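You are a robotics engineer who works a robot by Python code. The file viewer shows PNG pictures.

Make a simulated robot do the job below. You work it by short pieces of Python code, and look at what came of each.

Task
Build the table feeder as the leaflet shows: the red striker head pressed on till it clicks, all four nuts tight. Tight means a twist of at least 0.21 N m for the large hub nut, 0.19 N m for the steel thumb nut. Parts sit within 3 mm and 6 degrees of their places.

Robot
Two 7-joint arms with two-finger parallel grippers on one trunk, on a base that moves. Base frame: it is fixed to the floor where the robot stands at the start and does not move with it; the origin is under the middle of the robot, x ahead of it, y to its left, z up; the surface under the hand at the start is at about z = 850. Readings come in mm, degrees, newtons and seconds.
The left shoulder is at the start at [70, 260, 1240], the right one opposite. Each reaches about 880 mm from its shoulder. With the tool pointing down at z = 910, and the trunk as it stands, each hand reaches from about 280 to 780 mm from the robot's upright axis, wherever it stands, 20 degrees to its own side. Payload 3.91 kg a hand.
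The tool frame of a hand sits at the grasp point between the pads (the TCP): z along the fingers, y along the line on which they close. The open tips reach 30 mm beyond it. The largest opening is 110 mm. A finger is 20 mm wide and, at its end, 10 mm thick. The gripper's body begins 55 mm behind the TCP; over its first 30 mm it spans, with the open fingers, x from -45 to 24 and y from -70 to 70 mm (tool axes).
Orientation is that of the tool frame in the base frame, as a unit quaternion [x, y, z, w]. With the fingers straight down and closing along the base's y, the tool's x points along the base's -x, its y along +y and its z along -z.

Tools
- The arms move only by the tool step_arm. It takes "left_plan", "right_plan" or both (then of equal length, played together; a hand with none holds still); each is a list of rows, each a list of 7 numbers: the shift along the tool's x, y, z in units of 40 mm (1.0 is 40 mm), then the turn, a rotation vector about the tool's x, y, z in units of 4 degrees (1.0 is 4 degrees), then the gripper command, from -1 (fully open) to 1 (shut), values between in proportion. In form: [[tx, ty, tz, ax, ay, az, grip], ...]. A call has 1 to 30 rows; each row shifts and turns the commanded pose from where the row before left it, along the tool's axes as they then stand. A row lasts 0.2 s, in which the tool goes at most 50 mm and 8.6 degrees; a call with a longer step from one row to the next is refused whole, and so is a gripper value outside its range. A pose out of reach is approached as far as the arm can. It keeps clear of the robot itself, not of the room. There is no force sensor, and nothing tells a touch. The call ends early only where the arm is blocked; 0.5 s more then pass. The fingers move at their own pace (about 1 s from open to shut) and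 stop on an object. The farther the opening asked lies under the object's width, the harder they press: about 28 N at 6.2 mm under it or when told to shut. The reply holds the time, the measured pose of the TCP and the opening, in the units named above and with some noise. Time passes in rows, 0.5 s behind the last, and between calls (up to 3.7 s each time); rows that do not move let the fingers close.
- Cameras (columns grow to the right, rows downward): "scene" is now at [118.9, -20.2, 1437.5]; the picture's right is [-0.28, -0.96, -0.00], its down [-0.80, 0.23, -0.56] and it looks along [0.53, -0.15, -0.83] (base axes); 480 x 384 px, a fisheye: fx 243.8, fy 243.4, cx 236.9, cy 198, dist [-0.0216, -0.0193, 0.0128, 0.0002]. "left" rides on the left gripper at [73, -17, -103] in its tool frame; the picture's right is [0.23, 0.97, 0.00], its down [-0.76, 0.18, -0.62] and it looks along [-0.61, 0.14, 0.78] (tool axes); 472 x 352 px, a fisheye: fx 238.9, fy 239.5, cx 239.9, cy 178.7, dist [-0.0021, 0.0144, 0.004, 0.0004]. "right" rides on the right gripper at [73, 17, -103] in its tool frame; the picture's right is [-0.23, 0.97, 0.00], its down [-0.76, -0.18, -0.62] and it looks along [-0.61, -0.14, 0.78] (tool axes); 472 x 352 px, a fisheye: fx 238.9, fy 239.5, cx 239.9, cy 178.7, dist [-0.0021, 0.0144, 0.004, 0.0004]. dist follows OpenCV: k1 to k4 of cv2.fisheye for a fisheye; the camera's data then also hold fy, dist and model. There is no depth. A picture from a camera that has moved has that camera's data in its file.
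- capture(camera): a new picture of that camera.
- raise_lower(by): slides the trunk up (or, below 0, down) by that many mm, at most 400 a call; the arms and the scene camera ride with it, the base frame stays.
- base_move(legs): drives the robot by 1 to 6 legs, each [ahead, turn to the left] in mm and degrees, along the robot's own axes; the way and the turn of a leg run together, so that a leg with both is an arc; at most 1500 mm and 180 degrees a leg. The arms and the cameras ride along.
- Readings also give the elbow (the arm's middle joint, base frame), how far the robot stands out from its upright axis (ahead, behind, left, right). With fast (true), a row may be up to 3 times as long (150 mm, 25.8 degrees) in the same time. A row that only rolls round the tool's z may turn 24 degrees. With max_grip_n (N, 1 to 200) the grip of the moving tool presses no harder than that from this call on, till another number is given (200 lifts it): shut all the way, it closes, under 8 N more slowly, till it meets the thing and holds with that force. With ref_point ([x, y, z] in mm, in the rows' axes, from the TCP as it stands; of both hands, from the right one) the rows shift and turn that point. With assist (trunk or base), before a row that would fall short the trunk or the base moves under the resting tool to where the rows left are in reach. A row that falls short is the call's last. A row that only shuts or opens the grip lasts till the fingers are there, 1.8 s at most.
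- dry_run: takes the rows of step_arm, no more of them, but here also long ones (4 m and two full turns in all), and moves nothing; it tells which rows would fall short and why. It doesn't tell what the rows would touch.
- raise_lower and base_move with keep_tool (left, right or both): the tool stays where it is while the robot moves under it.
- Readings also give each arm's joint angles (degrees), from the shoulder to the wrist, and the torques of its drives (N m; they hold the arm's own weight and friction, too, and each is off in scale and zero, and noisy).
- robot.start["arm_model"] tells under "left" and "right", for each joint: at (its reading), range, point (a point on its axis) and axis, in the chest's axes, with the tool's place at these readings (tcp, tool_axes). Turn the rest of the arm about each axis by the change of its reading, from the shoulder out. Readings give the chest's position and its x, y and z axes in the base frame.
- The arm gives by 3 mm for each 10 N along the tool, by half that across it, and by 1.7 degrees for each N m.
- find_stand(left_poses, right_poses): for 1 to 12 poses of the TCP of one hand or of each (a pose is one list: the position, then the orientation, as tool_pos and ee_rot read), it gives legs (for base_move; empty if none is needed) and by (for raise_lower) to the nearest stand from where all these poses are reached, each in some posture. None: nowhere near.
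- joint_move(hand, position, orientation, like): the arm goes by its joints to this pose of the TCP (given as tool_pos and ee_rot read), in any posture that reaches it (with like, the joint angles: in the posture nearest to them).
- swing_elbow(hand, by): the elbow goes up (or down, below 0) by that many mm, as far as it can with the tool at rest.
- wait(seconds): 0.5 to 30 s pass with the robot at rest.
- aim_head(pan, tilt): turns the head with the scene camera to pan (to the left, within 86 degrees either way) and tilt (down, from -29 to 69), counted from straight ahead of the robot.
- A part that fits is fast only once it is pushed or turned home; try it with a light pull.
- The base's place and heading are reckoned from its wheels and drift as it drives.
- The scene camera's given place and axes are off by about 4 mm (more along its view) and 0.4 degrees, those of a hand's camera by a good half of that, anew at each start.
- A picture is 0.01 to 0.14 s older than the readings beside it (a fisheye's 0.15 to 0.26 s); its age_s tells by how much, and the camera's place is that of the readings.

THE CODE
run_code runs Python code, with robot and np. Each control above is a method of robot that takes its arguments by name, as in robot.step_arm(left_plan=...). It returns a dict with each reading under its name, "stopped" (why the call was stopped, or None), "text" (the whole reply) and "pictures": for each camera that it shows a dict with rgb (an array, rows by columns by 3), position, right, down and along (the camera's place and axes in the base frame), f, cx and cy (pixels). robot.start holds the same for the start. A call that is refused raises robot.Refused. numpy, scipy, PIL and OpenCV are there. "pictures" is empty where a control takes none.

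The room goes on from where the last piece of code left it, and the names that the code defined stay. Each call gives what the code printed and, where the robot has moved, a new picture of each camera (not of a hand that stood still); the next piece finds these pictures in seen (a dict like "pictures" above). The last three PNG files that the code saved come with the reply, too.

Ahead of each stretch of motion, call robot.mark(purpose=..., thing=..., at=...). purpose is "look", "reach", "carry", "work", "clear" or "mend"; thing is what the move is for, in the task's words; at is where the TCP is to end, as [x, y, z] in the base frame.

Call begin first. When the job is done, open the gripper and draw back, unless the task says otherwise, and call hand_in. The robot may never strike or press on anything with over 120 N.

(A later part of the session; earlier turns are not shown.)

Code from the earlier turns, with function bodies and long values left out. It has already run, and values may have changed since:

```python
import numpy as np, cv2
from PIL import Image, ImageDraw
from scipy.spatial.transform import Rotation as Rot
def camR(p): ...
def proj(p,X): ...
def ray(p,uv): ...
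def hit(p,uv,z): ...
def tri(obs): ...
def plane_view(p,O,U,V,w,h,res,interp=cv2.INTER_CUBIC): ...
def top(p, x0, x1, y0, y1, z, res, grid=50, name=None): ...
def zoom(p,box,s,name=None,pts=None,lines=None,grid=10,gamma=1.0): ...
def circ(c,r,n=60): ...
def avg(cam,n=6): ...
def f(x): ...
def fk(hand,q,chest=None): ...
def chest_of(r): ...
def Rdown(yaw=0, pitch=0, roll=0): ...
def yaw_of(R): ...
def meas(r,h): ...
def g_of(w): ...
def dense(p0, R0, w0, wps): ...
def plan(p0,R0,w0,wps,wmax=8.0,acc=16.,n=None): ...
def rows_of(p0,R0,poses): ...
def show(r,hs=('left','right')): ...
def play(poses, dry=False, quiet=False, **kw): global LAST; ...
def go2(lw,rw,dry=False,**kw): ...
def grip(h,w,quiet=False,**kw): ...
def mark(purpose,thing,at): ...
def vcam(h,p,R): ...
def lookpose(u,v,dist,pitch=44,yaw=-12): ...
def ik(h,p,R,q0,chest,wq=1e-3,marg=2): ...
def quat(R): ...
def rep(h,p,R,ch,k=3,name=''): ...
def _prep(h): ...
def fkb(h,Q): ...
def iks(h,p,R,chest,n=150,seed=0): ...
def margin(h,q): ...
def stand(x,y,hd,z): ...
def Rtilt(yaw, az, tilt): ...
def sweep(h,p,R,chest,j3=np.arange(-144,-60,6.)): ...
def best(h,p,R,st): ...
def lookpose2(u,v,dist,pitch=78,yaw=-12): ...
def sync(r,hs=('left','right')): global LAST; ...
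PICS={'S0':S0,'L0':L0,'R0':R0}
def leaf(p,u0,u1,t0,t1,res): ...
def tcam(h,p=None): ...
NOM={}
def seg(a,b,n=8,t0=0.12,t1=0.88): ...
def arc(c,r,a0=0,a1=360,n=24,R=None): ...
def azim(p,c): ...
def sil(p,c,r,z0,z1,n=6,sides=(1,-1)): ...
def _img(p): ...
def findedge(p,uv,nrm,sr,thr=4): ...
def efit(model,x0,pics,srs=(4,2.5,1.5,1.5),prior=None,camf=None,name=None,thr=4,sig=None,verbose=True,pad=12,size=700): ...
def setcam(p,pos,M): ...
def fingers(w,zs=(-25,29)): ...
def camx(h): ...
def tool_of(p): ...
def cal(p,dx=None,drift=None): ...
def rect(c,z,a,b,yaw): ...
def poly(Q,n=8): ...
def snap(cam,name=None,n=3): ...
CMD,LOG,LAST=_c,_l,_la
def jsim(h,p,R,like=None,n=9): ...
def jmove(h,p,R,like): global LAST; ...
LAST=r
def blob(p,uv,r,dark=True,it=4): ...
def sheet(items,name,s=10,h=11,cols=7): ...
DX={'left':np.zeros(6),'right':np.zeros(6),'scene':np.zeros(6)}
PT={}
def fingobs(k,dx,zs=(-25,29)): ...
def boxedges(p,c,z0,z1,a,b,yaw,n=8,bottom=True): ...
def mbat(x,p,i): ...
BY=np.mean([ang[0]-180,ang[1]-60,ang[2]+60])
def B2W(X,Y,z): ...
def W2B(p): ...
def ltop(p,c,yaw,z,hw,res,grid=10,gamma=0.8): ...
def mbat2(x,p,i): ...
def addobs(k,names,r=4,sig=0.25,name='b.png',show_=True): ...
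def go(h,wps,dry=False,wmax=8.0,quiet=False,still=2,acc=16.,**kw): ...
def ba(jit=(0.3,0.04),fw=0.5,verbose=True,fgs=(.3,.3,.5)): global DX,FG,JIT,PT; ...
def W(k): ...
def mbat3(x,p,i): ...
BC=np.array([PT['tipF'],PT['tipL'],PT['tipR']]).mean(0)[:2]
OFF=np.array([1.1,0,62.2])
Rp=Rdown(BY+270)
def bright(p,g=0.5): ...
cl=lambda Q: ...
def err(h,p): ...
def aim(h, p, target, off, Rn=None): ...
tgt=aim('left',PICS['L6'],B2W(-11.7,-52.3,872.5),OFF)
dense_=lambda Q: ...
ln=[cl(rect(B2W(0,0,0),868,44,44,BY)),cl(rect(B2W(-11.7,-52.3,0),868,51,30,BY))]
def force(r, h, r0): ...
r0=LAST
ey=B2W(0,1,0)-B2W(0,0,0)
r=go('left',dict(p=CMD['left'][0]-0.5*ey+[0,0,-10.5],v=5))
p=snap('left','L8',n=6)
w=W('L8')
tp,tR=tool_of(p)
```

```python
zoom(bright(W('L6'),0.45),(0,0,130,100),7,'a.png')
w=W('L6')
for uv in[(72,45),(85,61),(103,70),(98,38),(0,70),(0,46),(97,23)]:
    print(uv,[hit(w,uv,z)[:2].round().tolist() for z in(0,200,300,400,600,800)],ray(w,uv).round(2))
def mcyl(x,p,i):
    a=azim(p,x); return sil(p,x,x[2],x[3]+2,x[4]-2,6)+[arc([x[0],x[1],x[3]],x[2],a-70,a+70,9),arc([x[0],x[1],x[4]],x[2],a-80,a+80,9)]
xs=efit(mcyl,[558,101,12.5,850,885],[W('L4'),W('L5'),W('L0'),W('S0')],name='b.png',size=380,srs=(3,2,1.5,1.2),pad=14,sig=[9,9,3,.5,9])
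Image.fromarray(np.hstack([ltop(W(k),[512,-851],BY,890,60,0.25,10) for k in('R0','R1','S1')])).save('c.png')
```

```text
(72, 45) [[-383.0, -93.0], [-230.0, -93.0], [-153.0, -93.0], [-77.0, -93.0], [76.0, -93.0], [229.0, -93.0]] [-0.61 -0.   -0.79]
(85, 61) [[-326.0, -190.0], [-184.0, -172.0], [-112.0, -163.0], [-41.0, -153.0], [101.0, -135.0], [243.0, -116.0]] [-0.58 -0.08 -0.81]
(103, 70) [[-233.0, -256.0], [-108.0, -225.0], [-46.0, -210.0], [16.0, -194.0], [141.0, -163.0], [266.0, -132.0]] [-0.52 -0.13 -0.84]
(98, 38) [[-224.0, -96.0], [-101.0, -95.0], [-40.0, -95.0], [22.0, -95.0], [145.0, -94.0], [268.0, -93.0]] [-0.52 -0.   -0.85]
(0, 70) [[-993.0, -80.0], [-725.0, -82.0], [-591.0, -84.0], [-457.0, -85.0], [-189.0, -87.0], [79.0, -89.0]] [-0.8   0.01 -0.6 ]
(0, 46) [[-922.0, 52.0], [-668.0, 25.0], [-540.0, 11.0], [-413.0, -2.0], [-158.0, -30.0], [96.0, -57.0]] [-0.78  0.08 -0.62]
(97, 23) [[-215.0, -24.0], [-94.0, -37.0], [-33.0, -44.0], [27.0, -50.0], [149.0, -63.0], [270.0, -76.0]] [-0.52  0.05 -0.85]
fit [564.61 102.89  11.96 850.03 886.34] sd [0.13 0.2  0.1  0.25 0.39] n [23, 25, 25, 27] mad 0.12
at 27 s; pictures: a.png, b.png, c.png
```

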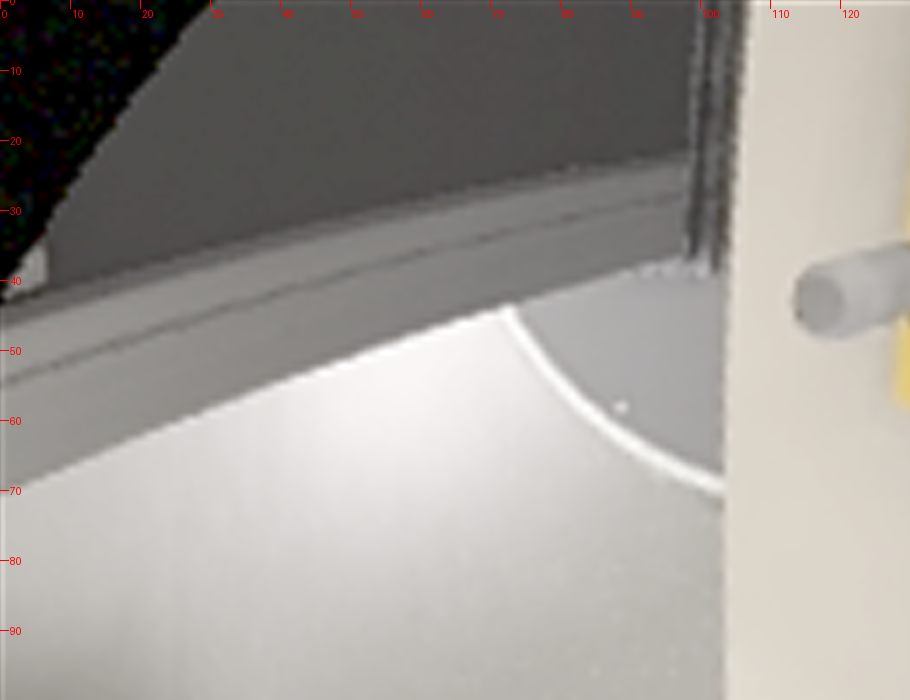

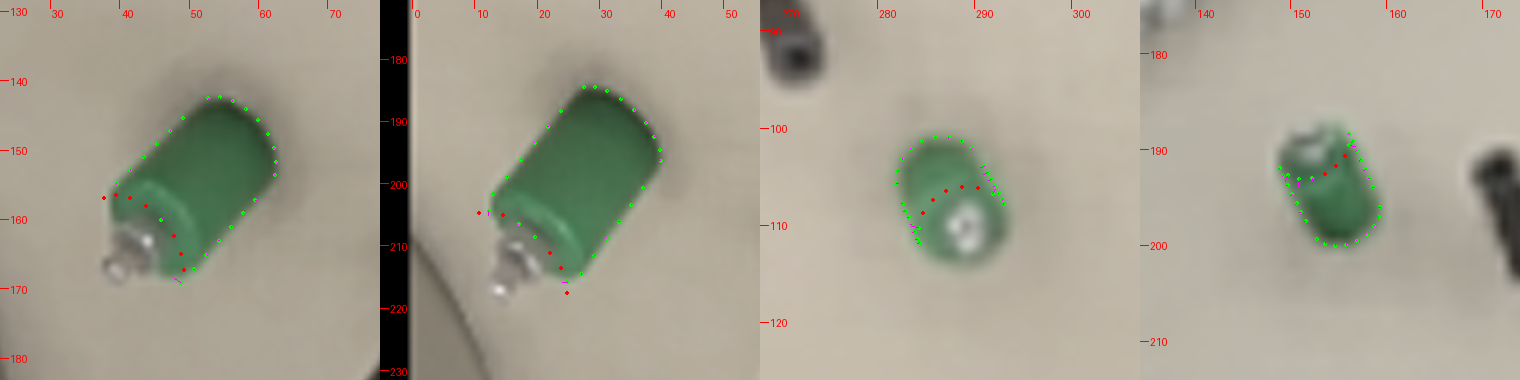

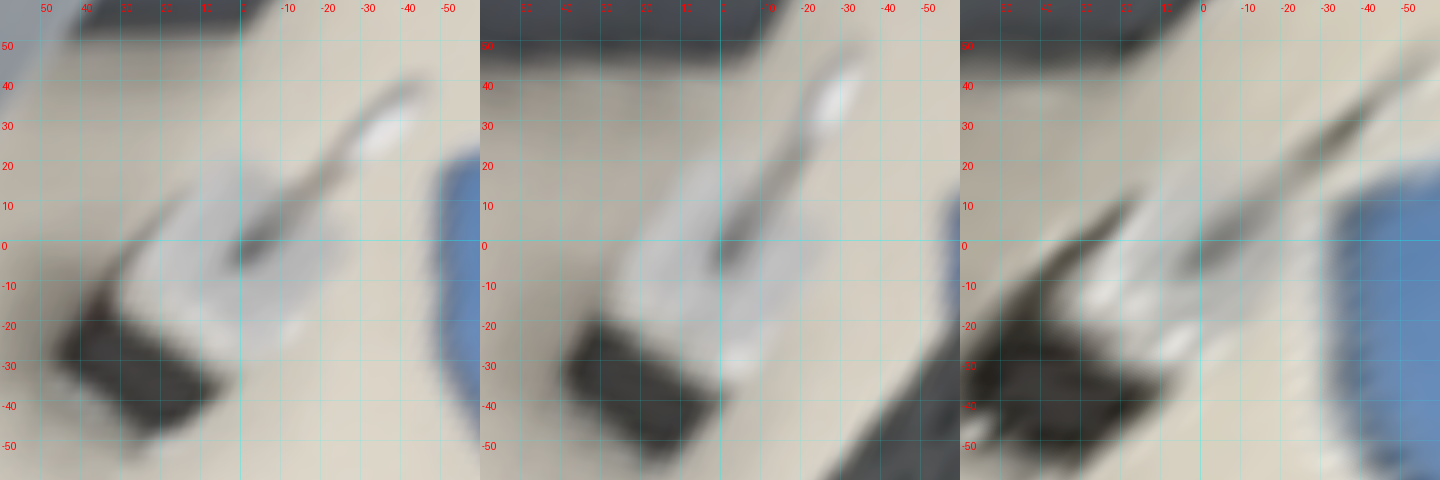

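```python
mark('clear','yellow block',CMD['left'][0]+[0,0,50])
grip('left',62,quiet=True)
wp=[dict(p=CMD['left'][0]+[0,0,80],b=45),dict(p=[562,85,1003],w=50,b=50),dict(p=[565,102.6,935],b=20),dict(p=[565,102.6,898],v=25)]
r=go('left',wp,dry=True)
if 'every row' in r['text']:
    mark('reach','green solenoid',[565,102.6,898]); r=go('left',wp)
    p=snap('left','L9'); 
    xs2=efit(mcyl,[564.6,102.9,12,850,883],[W('L9')],name='a.png',size=700,srs=(3,2,1.5,1.2),pad=30,sig=[9,9,.3,.3,9])
    tp,tR=tool_of(p); print('in tool',tR.T@(np.r_[xs2[:2],850]-tp))
```

```text
13 rows: every row is in reach
t 30.5 stopped None chest [29.2, -3.5, 1241.6]
left [565.5 103.1 897.6] err [ 0.5  0.5 -0.4] [-0.02 -0.16  0.1 ] yaw -104.5 w 50.2 
   q [98.0, 30.6, -120.7, 107.0, -62.6, -1.0, 74.5] tq [17.86, -1.89, 6.94, -0.66, 0.08, -0.02, -0.11] elb [533.3, 311.2, 1272.6]
L9 tool by cam [564.18 102.58 898.53] -cmd [-0.82 -0.02  0.53] [-0.1  -0.07  0.2 ]
fit [564.91 102.79  12.32 850.02 883.32] sd [0.08 0.29 0.11 0.4  0.59] n [25] mad 0.09
in tool [ 0.45401292  0.57445698 48.53169671]
at 30 s; pictures: scene, left, a.png
```

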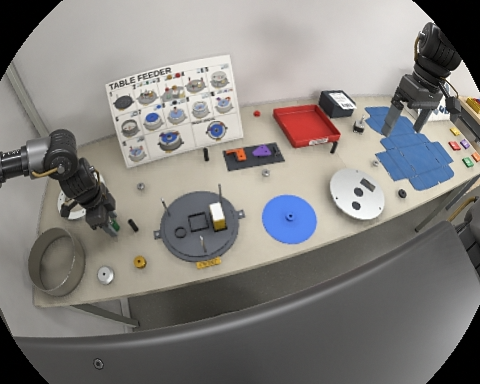

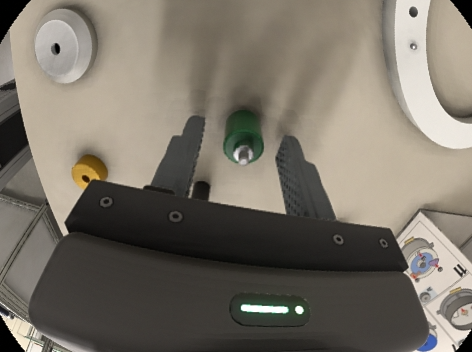

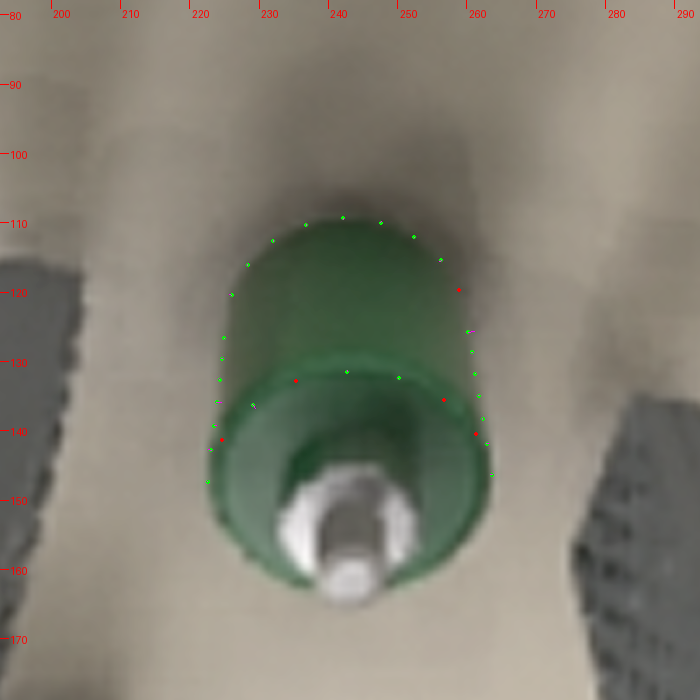

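```python
r=grip('left',0)
p=snap('left','L10')
xs2=efit(mcyl,xs2,[W('L10')],srs=(2,1.5,1.2),sig=[9,9,.3,.3,9],name='b.png',pad=30)
tp,tR=tool_of(p); OFF=tR.T@(np.r_[xs2[:2],850]-tp); print('in tool',OFF)
tgt=B2W(-18,52,886)-Rp@OFF
wp=[dict(p=[565,102.6,972],b=30),dict(p=[465,-10,972],b=50),dict(p=tgt)]
r=go('left',wp,dry=True)
if 'every row' in r['text']:
    mark('carry','green solenoid',B2W(-18,52,863)-Rp@OFF); r=go('left',wp)
    p=snap('left','L11',n=6); w=W('L11')
    zoom(bright(w),(195,55,295,175),8,'a.png',lines=[circ(B2W(-18,52,870),13.5),circ(B2W(-18,52,870),16.5)])
```

```text
t 31.3 stopped None chest [29.3, -3.5, 1241.6]
left [565.8 102.8 897.4] err [ 0.8  0.2 -0.6] [-0.02 -0.16 -0.15] yaw -104.8 w 23.6 
   q [98.0, 30.5, -120.7, 106.9, -62.6, -0.9, 74.1] tq [17.72, -2.19, 7.11, -0.12, -0.09, 0.02, -0.09] elb [533.3, 311.2, 1272.6]
L10 tool by cam [565.07 101.19 897.66] -cmd [ 0.07 -1.41 -0.34] [-0.05 -0.09 -0.14]
fit [565.76 102.1   12.17 850.01 883.5 ] sd [0.09 0.32 0.13 0.4  0.56] n [22] mad 0.11
in tool [ 1.07094133  0.35692186 47.65830066]
9 rows: every row is in reach
t 33.6 stopped None chest [29.3, -3.8, 1241.4]
left [448.4 -65.2 933.7] err [ 0.1 -0.   0. ] [-0.02 -0.16 -0.06] yaw -104.7 w 23.6 
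   q [99.4, 4.5, -111.8, 112.1, -67.0, 0.9, 105.9] tq [17.77, 0.33, 6.73, -0.16, 0.09, 0.09, -0.15] elb [526.4, 135.6, 1290.2]
L11 tool by cam [448.47 -66.37 934.6 ] -cmd [ 0.2  -1.19  0.94] [-0.08 -0.06 -0.02]
at 34 s; pictures: scene, left, b.png, a.png
```

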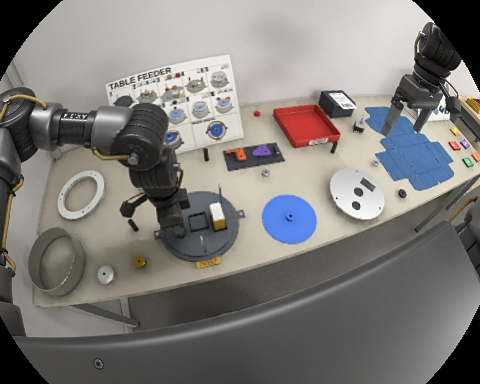

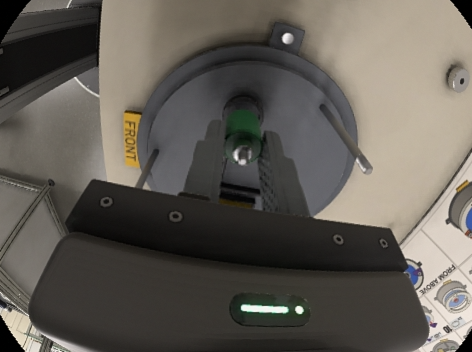

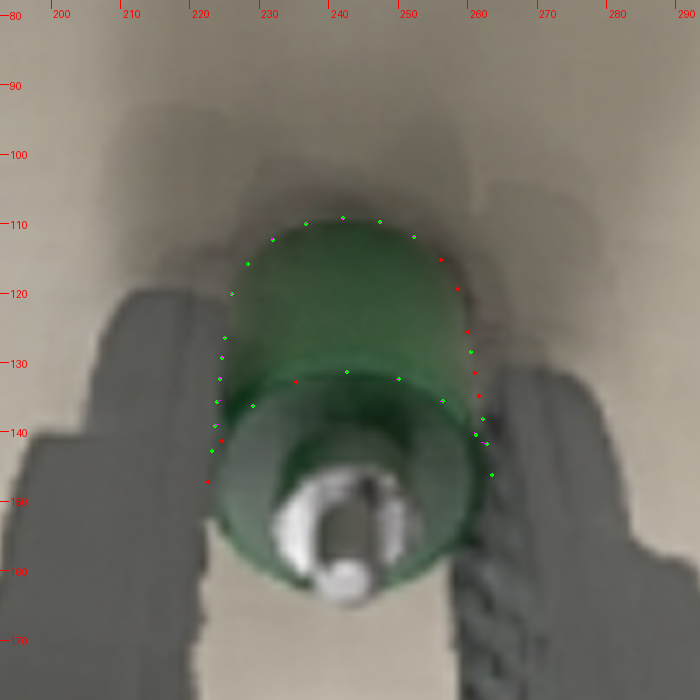

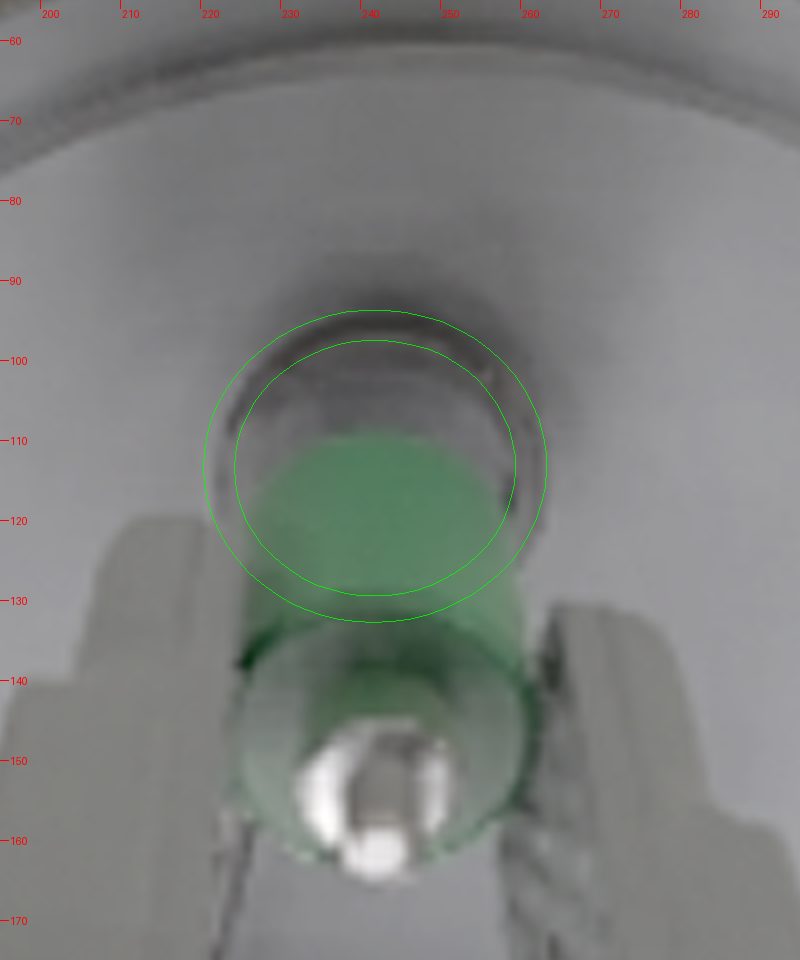

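```python
a=zoom(bright(W('L11'),0.6),(212,85,272,135),12); 
b=ltop(bright(W('L11'),0.7),B2W(-18,52,0),BY,868,30,0.1,5)
Image.fromarray(np.hstack([np.array(a),b])).save('a.png')
zoom(bright(W('L11'),0.7),(110,10,390,230),5,'b.png',lines=[circ(B2W(0,0,858),108,120),circ(B2W(0,0,863.5),96,120)],pts=[PT['tipL'],PT['boltL'],B2W(42.7,73.9,863.5),B2W(-85.3,0,863.5)])
Image.fromarray(np.hstack([ltop(W(k),B2W(-18,52,0),BY,866,30,0.16,5,0.6) for k in('L0','L1','R0','S0')])).save('c.png')
```

```text
at 34 s; pictures: a.png, b.png, c.png
```

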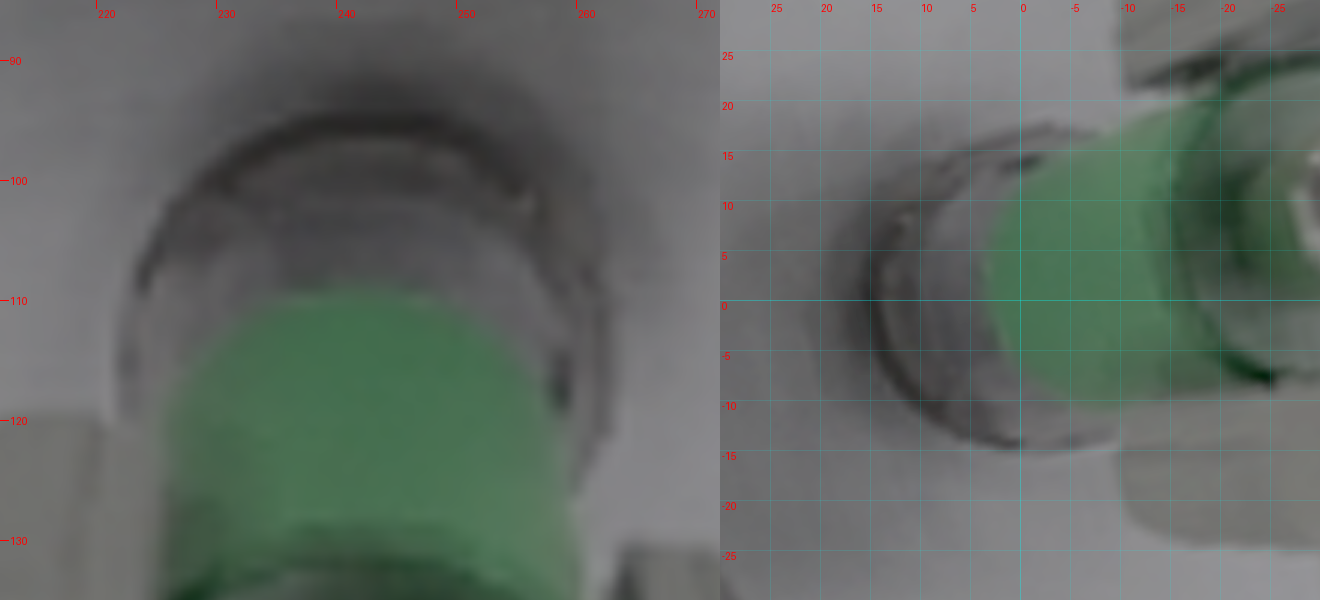

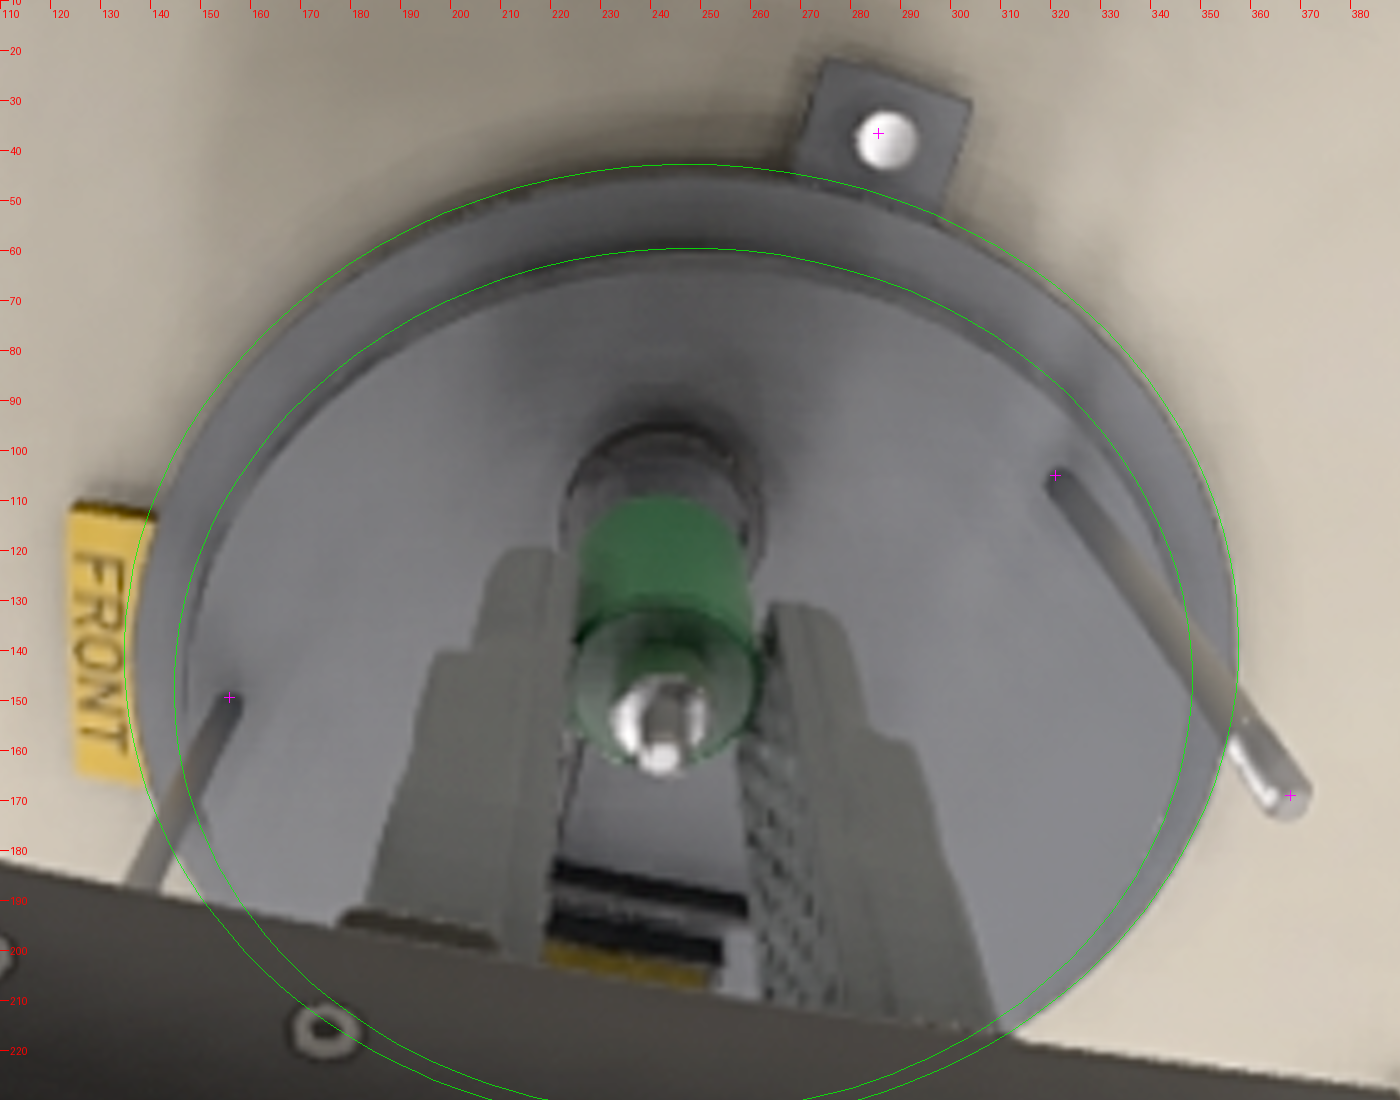

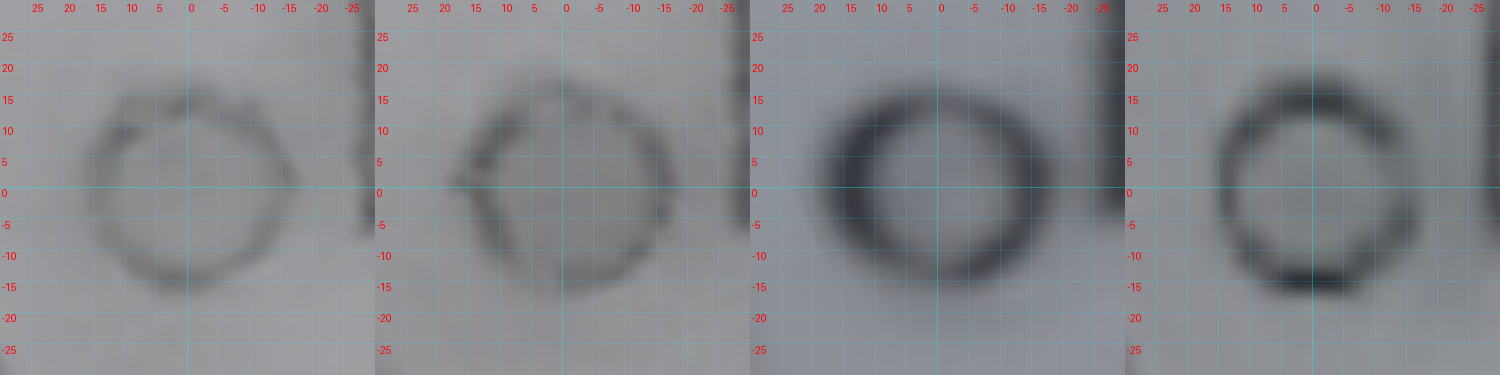

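```python
src=r'''
BODY={'left':[(0,330),(30,300),(50,235),(62,222),(90,179),(392,228),(405,258),(440,300),(472,330),(472,352),(0,352)],
      'right':[(0,330),(40,300),(75,262),(88,238),(398,195),(425,225),(440,262),(472,300),(472,352),(0,352)]}
def tool_cam(h,p): return camx(h)(DX[h],p,0)
def mkmask(p,held=(),world=(),cam=None,dil=3):
    m=np.full(p['rgb'].shape[:2],255,np.uint8); h=p['cam']
    def hull(uv): cv2.fillConvexPoly(m,cv2.convexHull(np.round(uv).astype(np.int32)),0)
    if h!='scene':
        cv2.fillPoly(m,[np.array(BODY[h],np.int32)],0); c=tool_cam(h,p); w=p.get('w',110)/2
        for sg in(1,-1):
            hull(proj(c,np.array([(x,sg*y,z) for x in(-10,10) for y,z in((w,30),(w+10,30),(w+12,8),(w,8))],float)))
            hull(proj(c,np.array([(x,sg*y,z) for x in(-10,10) for y,z in((w,8),(w+18,6),(w+22,-45),(w,-45))],float)))
        for Q in held: hull(proj(c,np.array(Q,float)))
    for Q in world: hull(proj(cam,np.array(Q,float)))
    yy,xx=np.mgrid[:m.shape[0],:m.shape[1]]; m[np.hypot(xx-p['cx'],yy-p['cy'])>268]=0
    return cv2.erode(m,np.ones((2*dil+1,2*dil+1),np.uint8))
def cylpts(c,r,z0,z1): return np.vstack([circ([c[0],c[1],z0],r,16),circ([c[0],c[1],z1],r,16)])
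def at_tool(p,tp,tR):
    h=p['cam']; dx=DX[h]; o=setcam(p,tp+tR@(NOM[h][0]+dx[:3]),tR@Rot.from_rotvec(np.radians(dx[3:])).as_matrix()@NOM[h][1]); o['tool']=(tp,tR); return o
def Wc(k):
    p=PICS[k] if isinstance(k,str) else k; return at_tool(p,p['cmd'][0],p['cmd'][1])
def jog(p,j):
    tp,tR=p['tool']; return at_tool(p,tp+j[:3],Rot.from_rotvec(np.radians(j[3:6])).as_matrix()@tR)
'''
exec(src); open('lib7.py','w').write(src)
batbox=[(x,y,z) for x in(-13,15) for y in(-25,25) for z in(10,62.5)]
ks=['L6','L7','L8','L11','L4','L5']; pp=[]
for k in ks:
    w=Wc(k); w['mask']=mkmask(w,held=[batbox] if k in('L5','L6','L7','L8') else [cylpts((1,0),12.5,0,48)] if k=='L11' else []); pp.append(w)
def plate(m,p,rods=True,zr=(868,935)):
    # m: cx,cy,yaw,r_rim,z_rim,r_circle,r_rod,z_tip,bolt_Y,bolt_z,bolt_r
    Z=Rot.from_euler('z',m[2],degrees=True).as_matrix(); c=np.array([m[0],m[1],0]); T=lambda X,Y,z:c+Z@[X,Y,z]
    E=[arc(T(0,0,m[4]),m[3],m[2]+a0,m[2]+a1,n) for a0,a1,n in((-78,78,30),(102,160,12),(200,258,12))]
    for a in(60,180,-60):
        q=T(m[5]*np.cos(np.radians(a)),m[5]*np.sin(np.radians(a)),0); az=azim(p,q)
        if rods: E+=sil(p,q,m[6],zr[0],zr[1],10)+[arc([q[0],q[1],m[7]],m[6]-0.7,az+130,az+230,3)]
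    for sg in(1,-1): E.append(arc(T(0,sg*m[8],m[9]),m[10],0,360,12))
    return E
m0=np.r_[BC,BY,107,858,85.3,2.5,950.5,117,857,4.5]; nm=len(m0)
x0=np.r_[m0,np.zeros(6*len(ks))]; sg=np.r_[.5,.5,.1,3,2,.5,.3,1,2,2,1,np.concatenate([[.7,.7,.7,.15,.15,.15] if k!='L4' else [2,2,2,.6,.6,.6] for k in ks])]
x=efit(lambda x,p,i:plate(x[:nm],p),x0,pp,camf=lambda x,p,i:jog(p,x[nm+6*i:nm+6*i+6]),sig=sg,srs=(3,2,1.5,1.2),name='a.png',size=500,verbose=False,pad=5)
im=np.array(Image.open('a.png')); Image.fromarray(np.vstack([im[:,:1500],im[:,1500:]])).save('a.png')
print(x[:nm].round(2))
for i,k in enumerate(ks):
    p=PICS[k]; f=lambda T:np.r_[T[0]-p['cmd'][0],np.degrees(Rot.from_matrix(T[1]@p['cmd'][1].T).as_rotvec())].round(2)
    print(k,'fit',x[nm+6*i:nm+6*i+6].round(2),'read',f(p['read']),'cam',f(tool_of(p)))
```

```text
[ 453.25 -119.31  -14.63  107.57  857.15   85.56    2.77  950.25  117.21  857.34    4.19]
L6 fit [-0.14 -0.08 -0.01 -0.02 -0.02 -0.06] read [-1.11 -0.37 -0.1   0.    0.   -0.22] cam [-1.03 -0.03 -0.15  0.04 -0.05 -0.16]
L7 fit [ 0.35  0.32 -0.48  0.    0.03 -0.1 ] read [ 1.01  0.31  0.25  0.    0.   -0.22] cam [-1.37  0.86  0.27 -0.02 -0.09 -0.33]
L8 fit [ 0.    1.    1.96 -0.1   0.03  0.07] read [-1.17  0.29  0.45  0.    0.   -0.22] cam [-0.6   1.26  2.74 -0.06 -0.01 -0.26]
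L11 fit [-0.22 -0.38 -0.02 -0.07 -0.11  0.04] read [ 0.14 -0.03  0.04 -0.02 -0.16 -0.06] cam [ 0.2  -1.19  0.94 -0.08 -0.06 -0.02]
L4 fit [-0.48 -1.38 -0.07  0.08 -0.14  0.41] read [ 0.6  -0.4  -0.4  -0.34  0.04  0.18] cam [-0.78 -0.24  1.41 -0.4   0.09  0.08]
L5 fit [-0.11  0.09  0.11  0.    0.01 -0.01] read [ 0.4  -0.2  -0.2   0.13  0.1   0.  ] cam [-0.92  0.55 -0.69 -0.04  0.01  0.  ]
at 34 s; pictures: a.png
```

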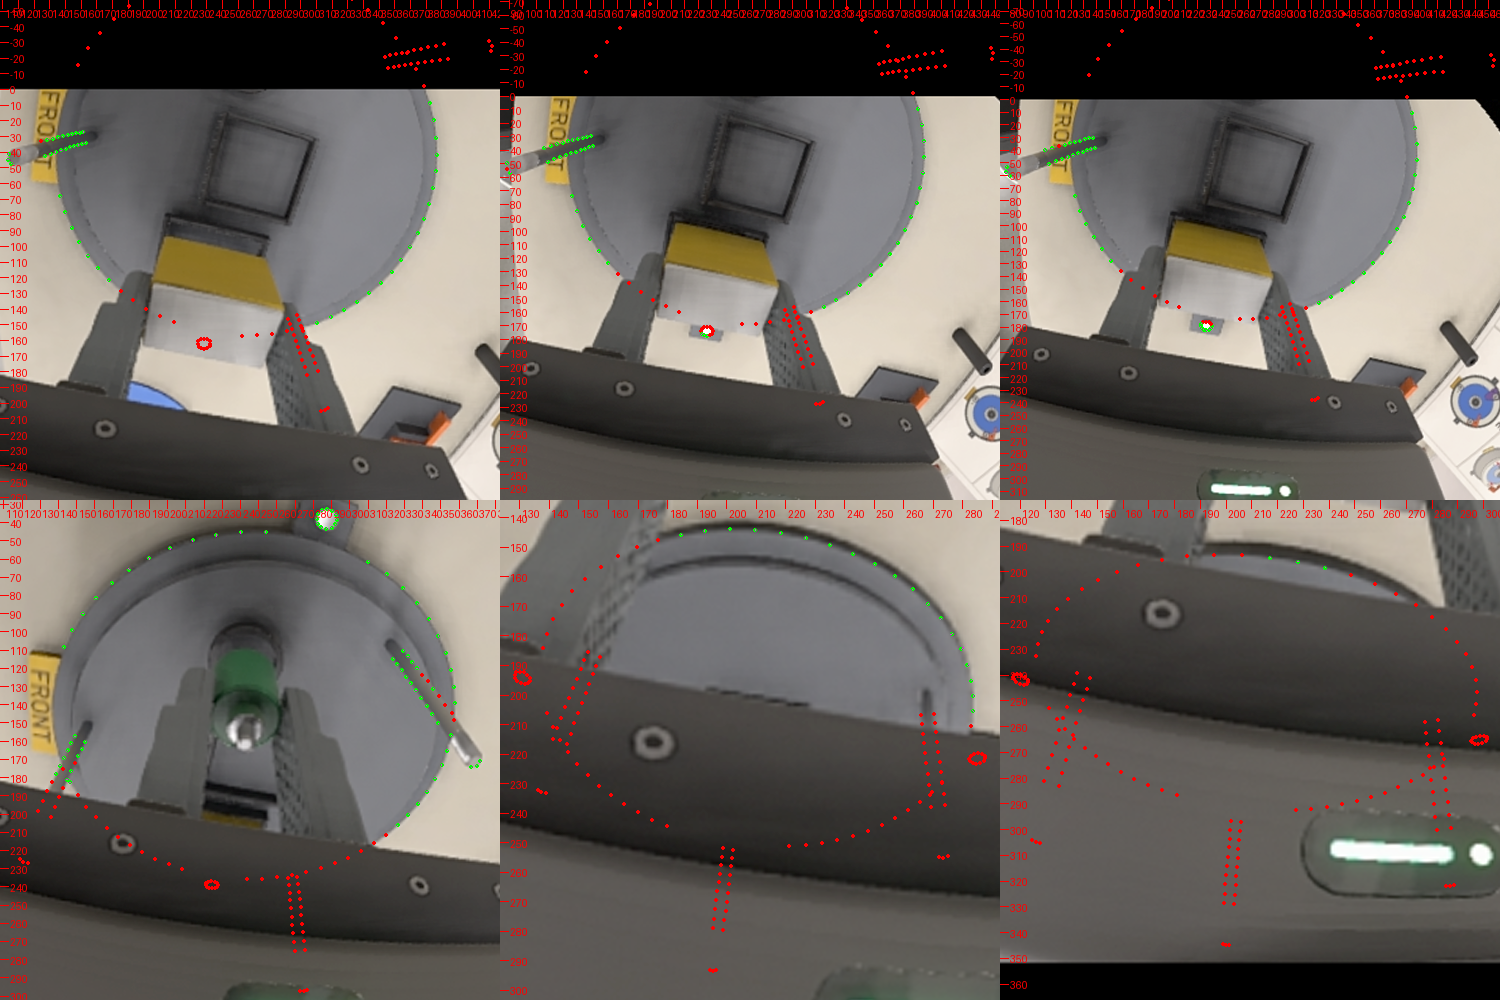

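```python
PM=x[:nm].copy(); BC=PM[:2].copy(); BY=PM[2]; ex=B2W(1,0,0)-B2W(0,0,0); ey=B2W(0,1,0)-B2W(0,0,0)
r0=LAST; c0=CMD['left'][0]+0.3*ex+0.4*ey
r=go('left',[dict(p=np.r_[c0[:2],921],v=14,b=3),dict(p=np.r_[c0[:2],911.3],v=5)]); print(force(r,'left',r0))
p=snap('left','L12',n=4)
def pnp(k,held=(),world=(),model=None,name=None,sig=(1,1,1.5,.15,.15,.15),srs=(3,2,1.5,1.2)):
    w=Wc(k); w['mask']=mkmask(w,held=held,world=world,cam=w); model=model or (lambda p:plate(PM,p))
    j=efit(lambda x,p,i:model(p),np.zeros(6),[w],camf=lambda x,p,i:jog(p,x),sig=sig,srs=srs,name=name,pad=5)
    return jog(w,j)
w=pnp('L12',held=[cylpts((1,0),12.5,0,48)]); tp,tR=w['tool']; q=tp+tR@[0.8,0.3,48]; print(W2B(q),q[2])
zoom(bright(w),(195,75,295,175),8,'a.png')
```

```text
t 34.9 stopped None chest [29.2, -3.5, 1241.4]
left [448.8 -64.6 911.5] err [0.1 0.3 0.2] [-0.02 -0.16 -0.06] yaw -104.7 w 23.6 
   q [96.8, 4.2, -113.3, 110.4, -66.3, -1.5, 104.5] tq [16.83, -0.32, 6.99, 0.65, 0.05, 0.07, 0.01] elb [529.3, 134.4, 1272.1]
[ 2.1 -0.   0.4]
L12 tool by cam [447.92 -65.42 911.77] -cmd [-0.73 -0.56  0.47] [-0.05 -0.04 -0.04]
fit [-0.22 -0.59  0.08 -0.11 -0.15  0.07] sd [0.1  0.11 0.19 0.1  0.1  0.07] n [57] mad 0.09
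[-17.8175296   51.63617432] 863.3794679534295
at 35 s; pictures: scene, left, a.png
```

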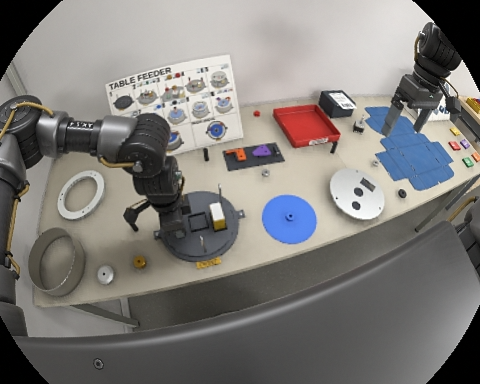

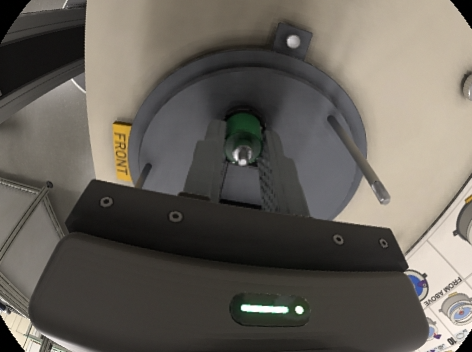

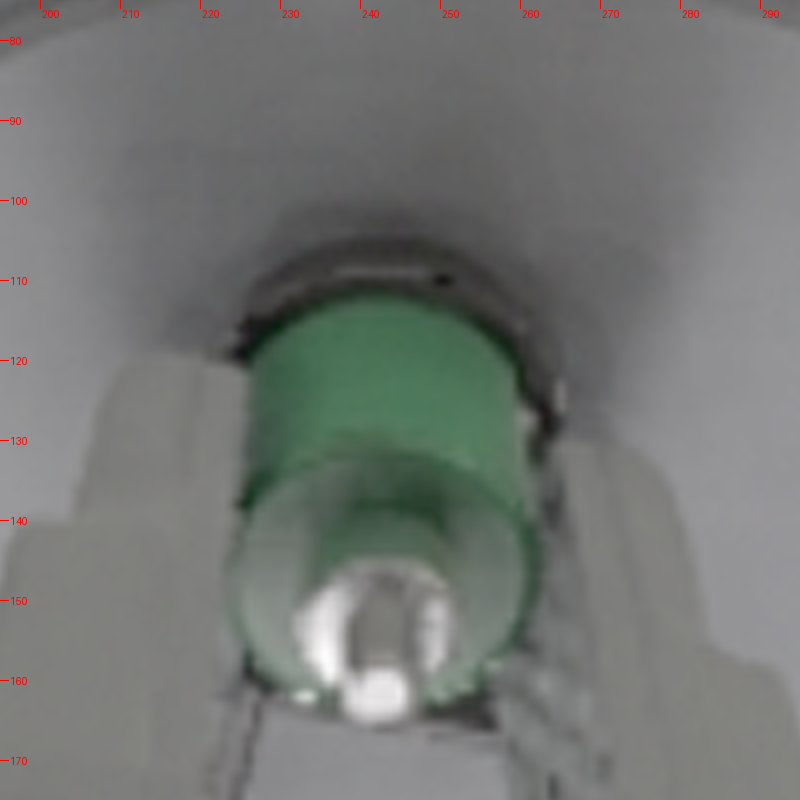

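```python
print(PT['brass'],W2B(PT['brass']))
def mbrass(x,p,i):
    a=azim(p,x); return [arc([x[0],x[1],x[4]],x[2],a+80,a+280,16),arc([x[0],x[1],x[3]],x[2],a-60,a+60,9),arc([x[0],x[1],x[4]],x[5],0,360,8)]
w9=Wc('L9'); w9['mask']=mkmask(w9,dil=1)
xbr=efit(mbrass,[427.6,68,15,850,865.5,3],[w9,W('L0'),W('S0'),W('L1')],name='a.png',size=380,srs=(2,1.5,1.2),sig=[9,9,3,.3,5,1])
bp=np.r_[xbr[:2],883.5]
wp=[dict(p=CMD['left'][0]+[0,0,42],b=25),dict(p=bp+[0,0,65],w=54,b=35),dict(p=bp+[0,0,20],b=5),dict(p=bp,v=18)]
r=go('left',wp,dry=True)
if 'every row' in r['text']:
    mark('clear','green solenoid',CMD['left'][0]+[0,0,42]); grip('left',42,quiet=True)
    mark('reach','brass collar',bp); r=go('left',wp)
    p=snap('left','L13'); w=Wc('L13'); w['mask']=mkmask(w,dil=1)
    xbr2=efit(mbrass,xbr,[w],name='b.png',size=700,srs=(2,1.5,1.2),sig=[9,9,1,.3,3,1],pad=25)
    print('in tool',w['tool'][1].T@(np.r_[xbr2[:2],850]-w['tool'][0]))
```

```text
[427.93027877  68.68048661 864.84223433] [-71.97036159 175.50239815]
fit [427.94  68.83  15.57 848.39 863.75   3.9 ] sd [0.14 0.14 0.16 0.31 0.22 0.18] n [23, 33, 33, 33] mad 0.16
8 rows: every row is in reach
t 37.9 stopped None chest [28.8, -4.6, 1240.7]
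left [428.9  69.2 882.8] err [ 1.   0.4 -0.7] [ 0.18  0.14 -0.06] yaw -104.7 w 53.5 
   q [93.5, 21.4, -119.0, 129.6, -66.0, -14.5, 104.1] tq [15.93, -0.59, 5.95, 1.13, 0.0, 0.07, -0.1] elb [542.5, 246.8, 1246.4]
L13 tool by cam [427.29  68.63 884.2 ] -cmd [-0.65 -0.2   0.7 ] [ 0.08  0.15 -0.1 ]
fit [430.18  68.32  15.58 848.39 864.44   4.19] sd [0.08 0.38 0.16 0.4  0.73 0.14] n [25] mad 0.07
in tool [ 0.07588561  2.29773082 33.5       ]
at 38 s; pictures: scene, left, a.png, b.png
```

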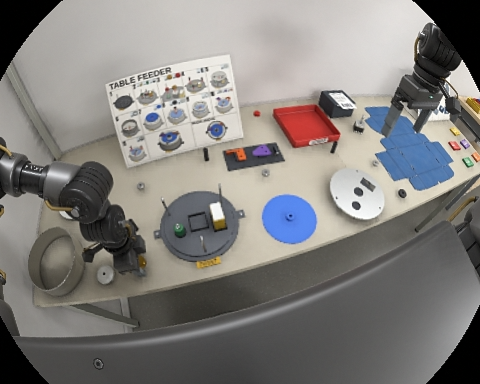

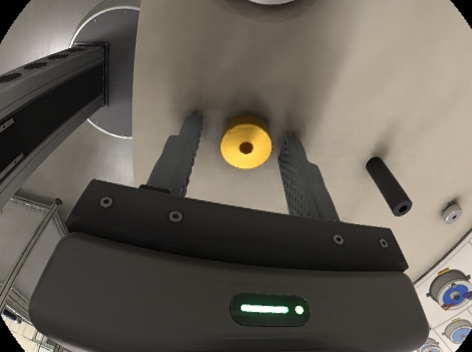

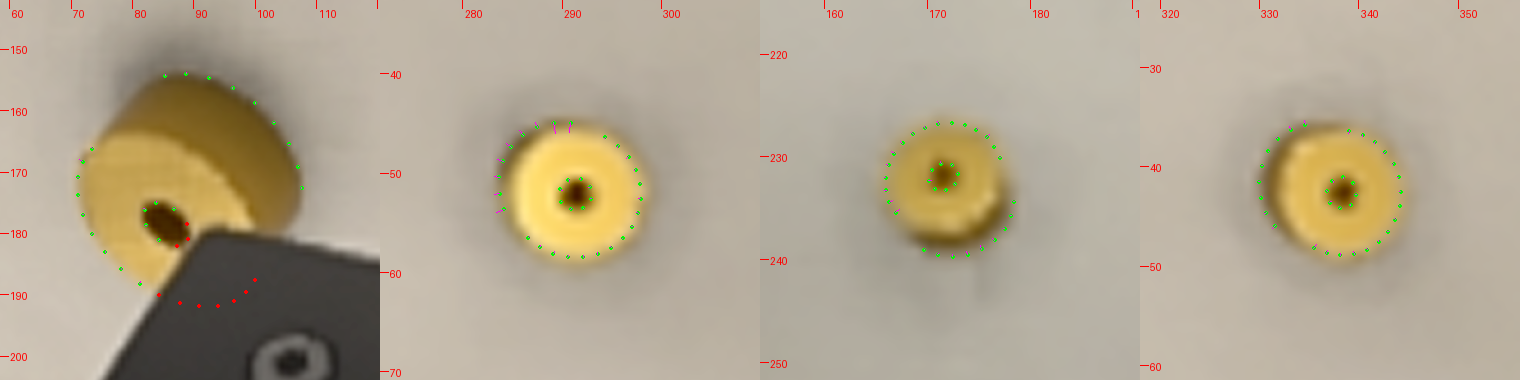

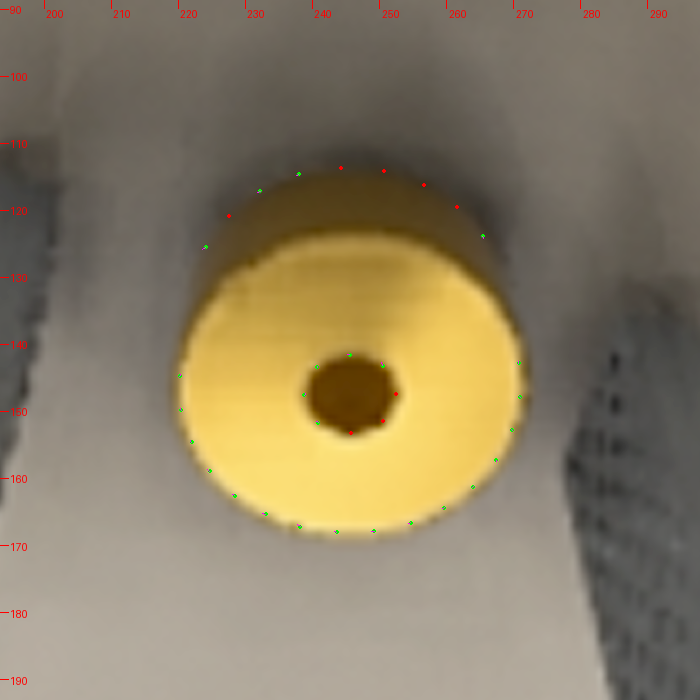

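```python
r=grip('left',0)
p=snap('left','L14'); w=Wc('L14'); w['mask']=mkmask(w,dil=0)
def mdisc(x,p,i): return [arc([x[0],x[1],x[2]],x[3],0,360,36),arc([x[0],x[1],x[2]],x[4],0,360,16)]
xq=efit(mdisc,[428,68.8,864.6,15.6,4.2],[w],name='b.png',size=700,srs=(3,2,1.5,1.2),sig=[9,9,.5,1,1],pad=25)
print('in tool',w['tool'][1].T@(xq[:3]-w['tool'][0]))
w=Wc('L13')
for uv in[(104,46),(106,103),(108,43),(110,105),(69,50),(110,8),(130,137),(88,122)]: print(uv,[W2B(hit(w,uv,z)).round().tolist() for z in(150,250,350)])
print('axis',W2B([29,-4]),'table edge',[W2B(hit(w,uv,850)).round() for uv in[(141,3),(132,100),(137,190)]])
print('motor',W2B([511,-850]),'red',W2B([776,-522]))
```

```text
t 38.6 stopped None chest [28.5, -4.2, 1240.9]
left [429.   69.2 882.6] err [ 1.1  0.4 -0.9] [ 0.18  0.14 -0.06] yaw -104.7 w 31.3 
   q [93.4, 21.4, -119.0, 129.5, -66.0, -14.5, 104.1] tq [15.42, -1.01, 6.09, 1.57, -0.1, 0.08, -0.1] elb [542.5, 246.8, 1246.4]
L14 tool by cam [427.24  68.71 884.01] -cmd [-0.7  -0.12  0.51] [ 0.07  0.12 -0.1 ]
fit [428.17  69.62 864.6   15.61   4.23] sd [0.08 0.4  0.66 0.11 0.08] n [42] mad 0.12
in tool [ 0.82870469  0.01662722 18.90083597]
(104, 46) [[-562.0, 84.0], [-506.0, 103.0], [-450.0, 123.0]]
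(106, 103) [[-552.0, -149.0], [-497.0, -102.0], [-442.0, -55.0]]
(108, 43) [[-545.0, 96.0], [-491.0, 114.0], [-437.0, 132.0]]
(110, 105) [[-533.0, -156.0], [-481.0, -108.0], [-428.0, -60.0]]
(69, 50) [[-727.0, 63.0], [-652.0, 85.0], [-576.0, 107.0]]
(110, 8) [[-547.0, 226.0], [-493.0, 229.0], [-439.0, 231.0]]
(130, 137) [[-442.0, -292.0], [-400.0, -228.0], [-359.0, -163.0]]
(88, 122) [[-651.0, -251.0], [-584.0, -191.0], [-518.0, -132.0]]
axis [-439.61619372    4.43410018] table edge [array([-147.,  249.]), array([-148.,  187.]), array([-145.,  109.])]
motor [ 240.40513057 -692.42384698] red [ 413.98473027 -308.13343262]
at 39 s; pictures: scene, left, b.png
```

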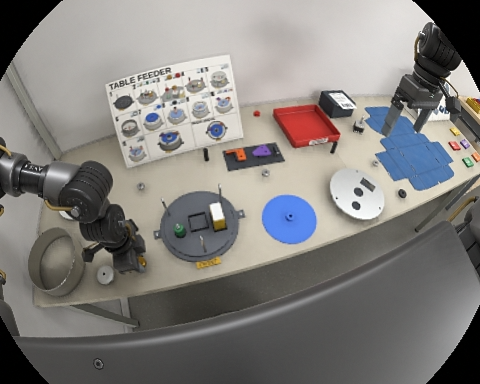

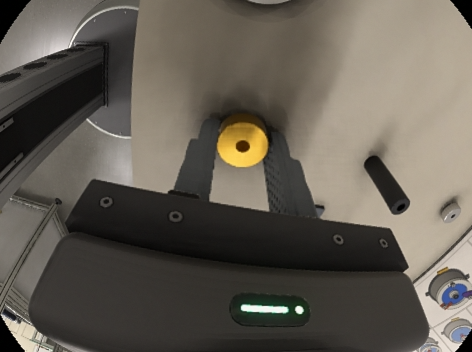

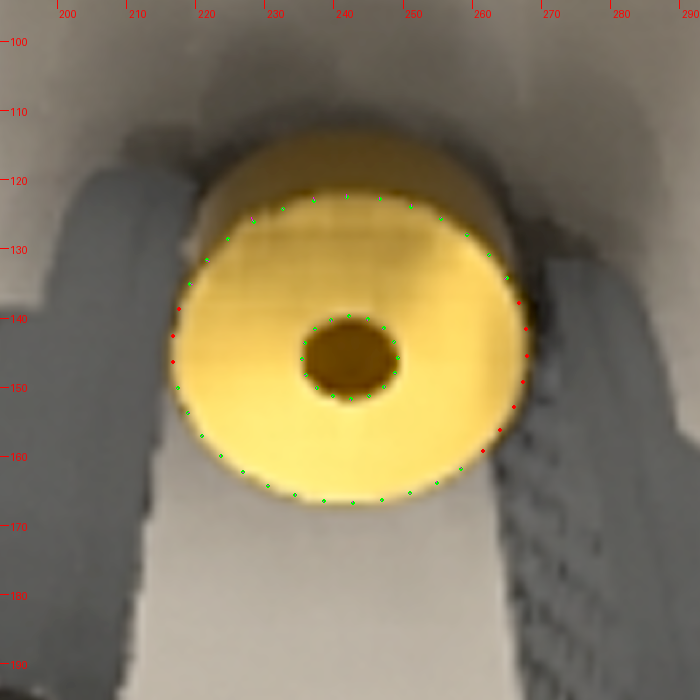

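```python
keys=[('right',[511,-850,905]),('right',[511,-850,985]),('right',[776,-522,885]),('right',[776,-522,950]),('right',B2W(0,0,915)),('right',B2W(0,0,1030)),('right',B2W(-18,52,940)),('left',B2W(0,0,935)),('left',B2W(0,0,1010)),('right',[654,-245,900]),('right',[474,-644,900]),('right',B2W(42.7,-74,915)),('right',B2W(-85.5,0,915))]
res=[]
for X in(-350,-320,-290):
  for Y in(-200,-130,-60):
    for hd in(0,10,20):
      for z in(1240,1170):
        c=B2W(X,Y,z); st=stand(c[0],c[1],BY+hd,z); row=[]
        for h,p_ in keys:
            row.append(best(h,p_,Rdown(180),st))
            if row[-1]<0: break
        if len(row)>4: res.append((min(row),(X,Y,hd,z),row))
for t in sorted(res,key=lambda t:(-len(t[2]),-t[0]))[:20]: print(t)
```

```text
(5, (-320, -60, 10, 1240), [17, 9, 15, 15, 14, 18, 8, 15, 17, 23, 16, 17, 5])
(3, (-350, -200, 20, 1240), [15, 3, 15, 15, 11, 13, 4, 24, 21, 21, 16, 20, 4])
(3, (-350, -130, 20, 1240), [15, 3, 19, 15, 18, 20, 11, 18, 20, 22, 15, 23, 9])
(3, (-350, -60, 20, 1240), [15, 3, 19, 15, 18, 12, 18, 9, 11, 21, 10, 12, 9])
(2, (-320, -60, 10, 1170), [9, 2, 15, 10, 16, 18, 10, 17, 17, 22, 9, 13, 7])
(1, (-320, -130, 10, 1170), [9, 3, 15, 9, 9, 12, 2, 10, 9, 22, 12, 19, 1])
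(0, (-320, -130, 10, 1240), [17, 9, 15, 15, 7, 10, 1, 13, 9, 22, 18, 19, 0])
(0, (-290, -60, 10, 1240), [16, 7, 21, 17, 12, 14, 6, 14, 12, 23, 15, 13, 0])
(-2, (-290, -60, 0, 1170), [12, 5, 9, 3, 7, 12, 0, 4, 4, 20, 15, 17, -2])
(-3, (-290, -130, 10, 1170), [9, 0, 17, 15, 6, 10, 0, 4, 4, 23, 11, 18, -3])
(-1, (-290, -130, 10, 1240), [16, 7, 21, 18, 5, 8, -1])
(-1, (-290, -60, 0, 1240), [18, 11, 3, 9, 5, 9, -1])
(-8, (-320, -200, 10, 1170), [11, 4, 9, 3, 0, 2, -8])
(-1, (-290, -130, 0, 1170), [15, 9, 3, 3, -1])
(-2, (-290, -200, 10, 1170), [9, 3, 16, 15, -2])
(-3, (-290, -200, 10, 1240), [17, 9, 20, 17, -3])
at 39 s; pictures: none, as the robot has not moved
```

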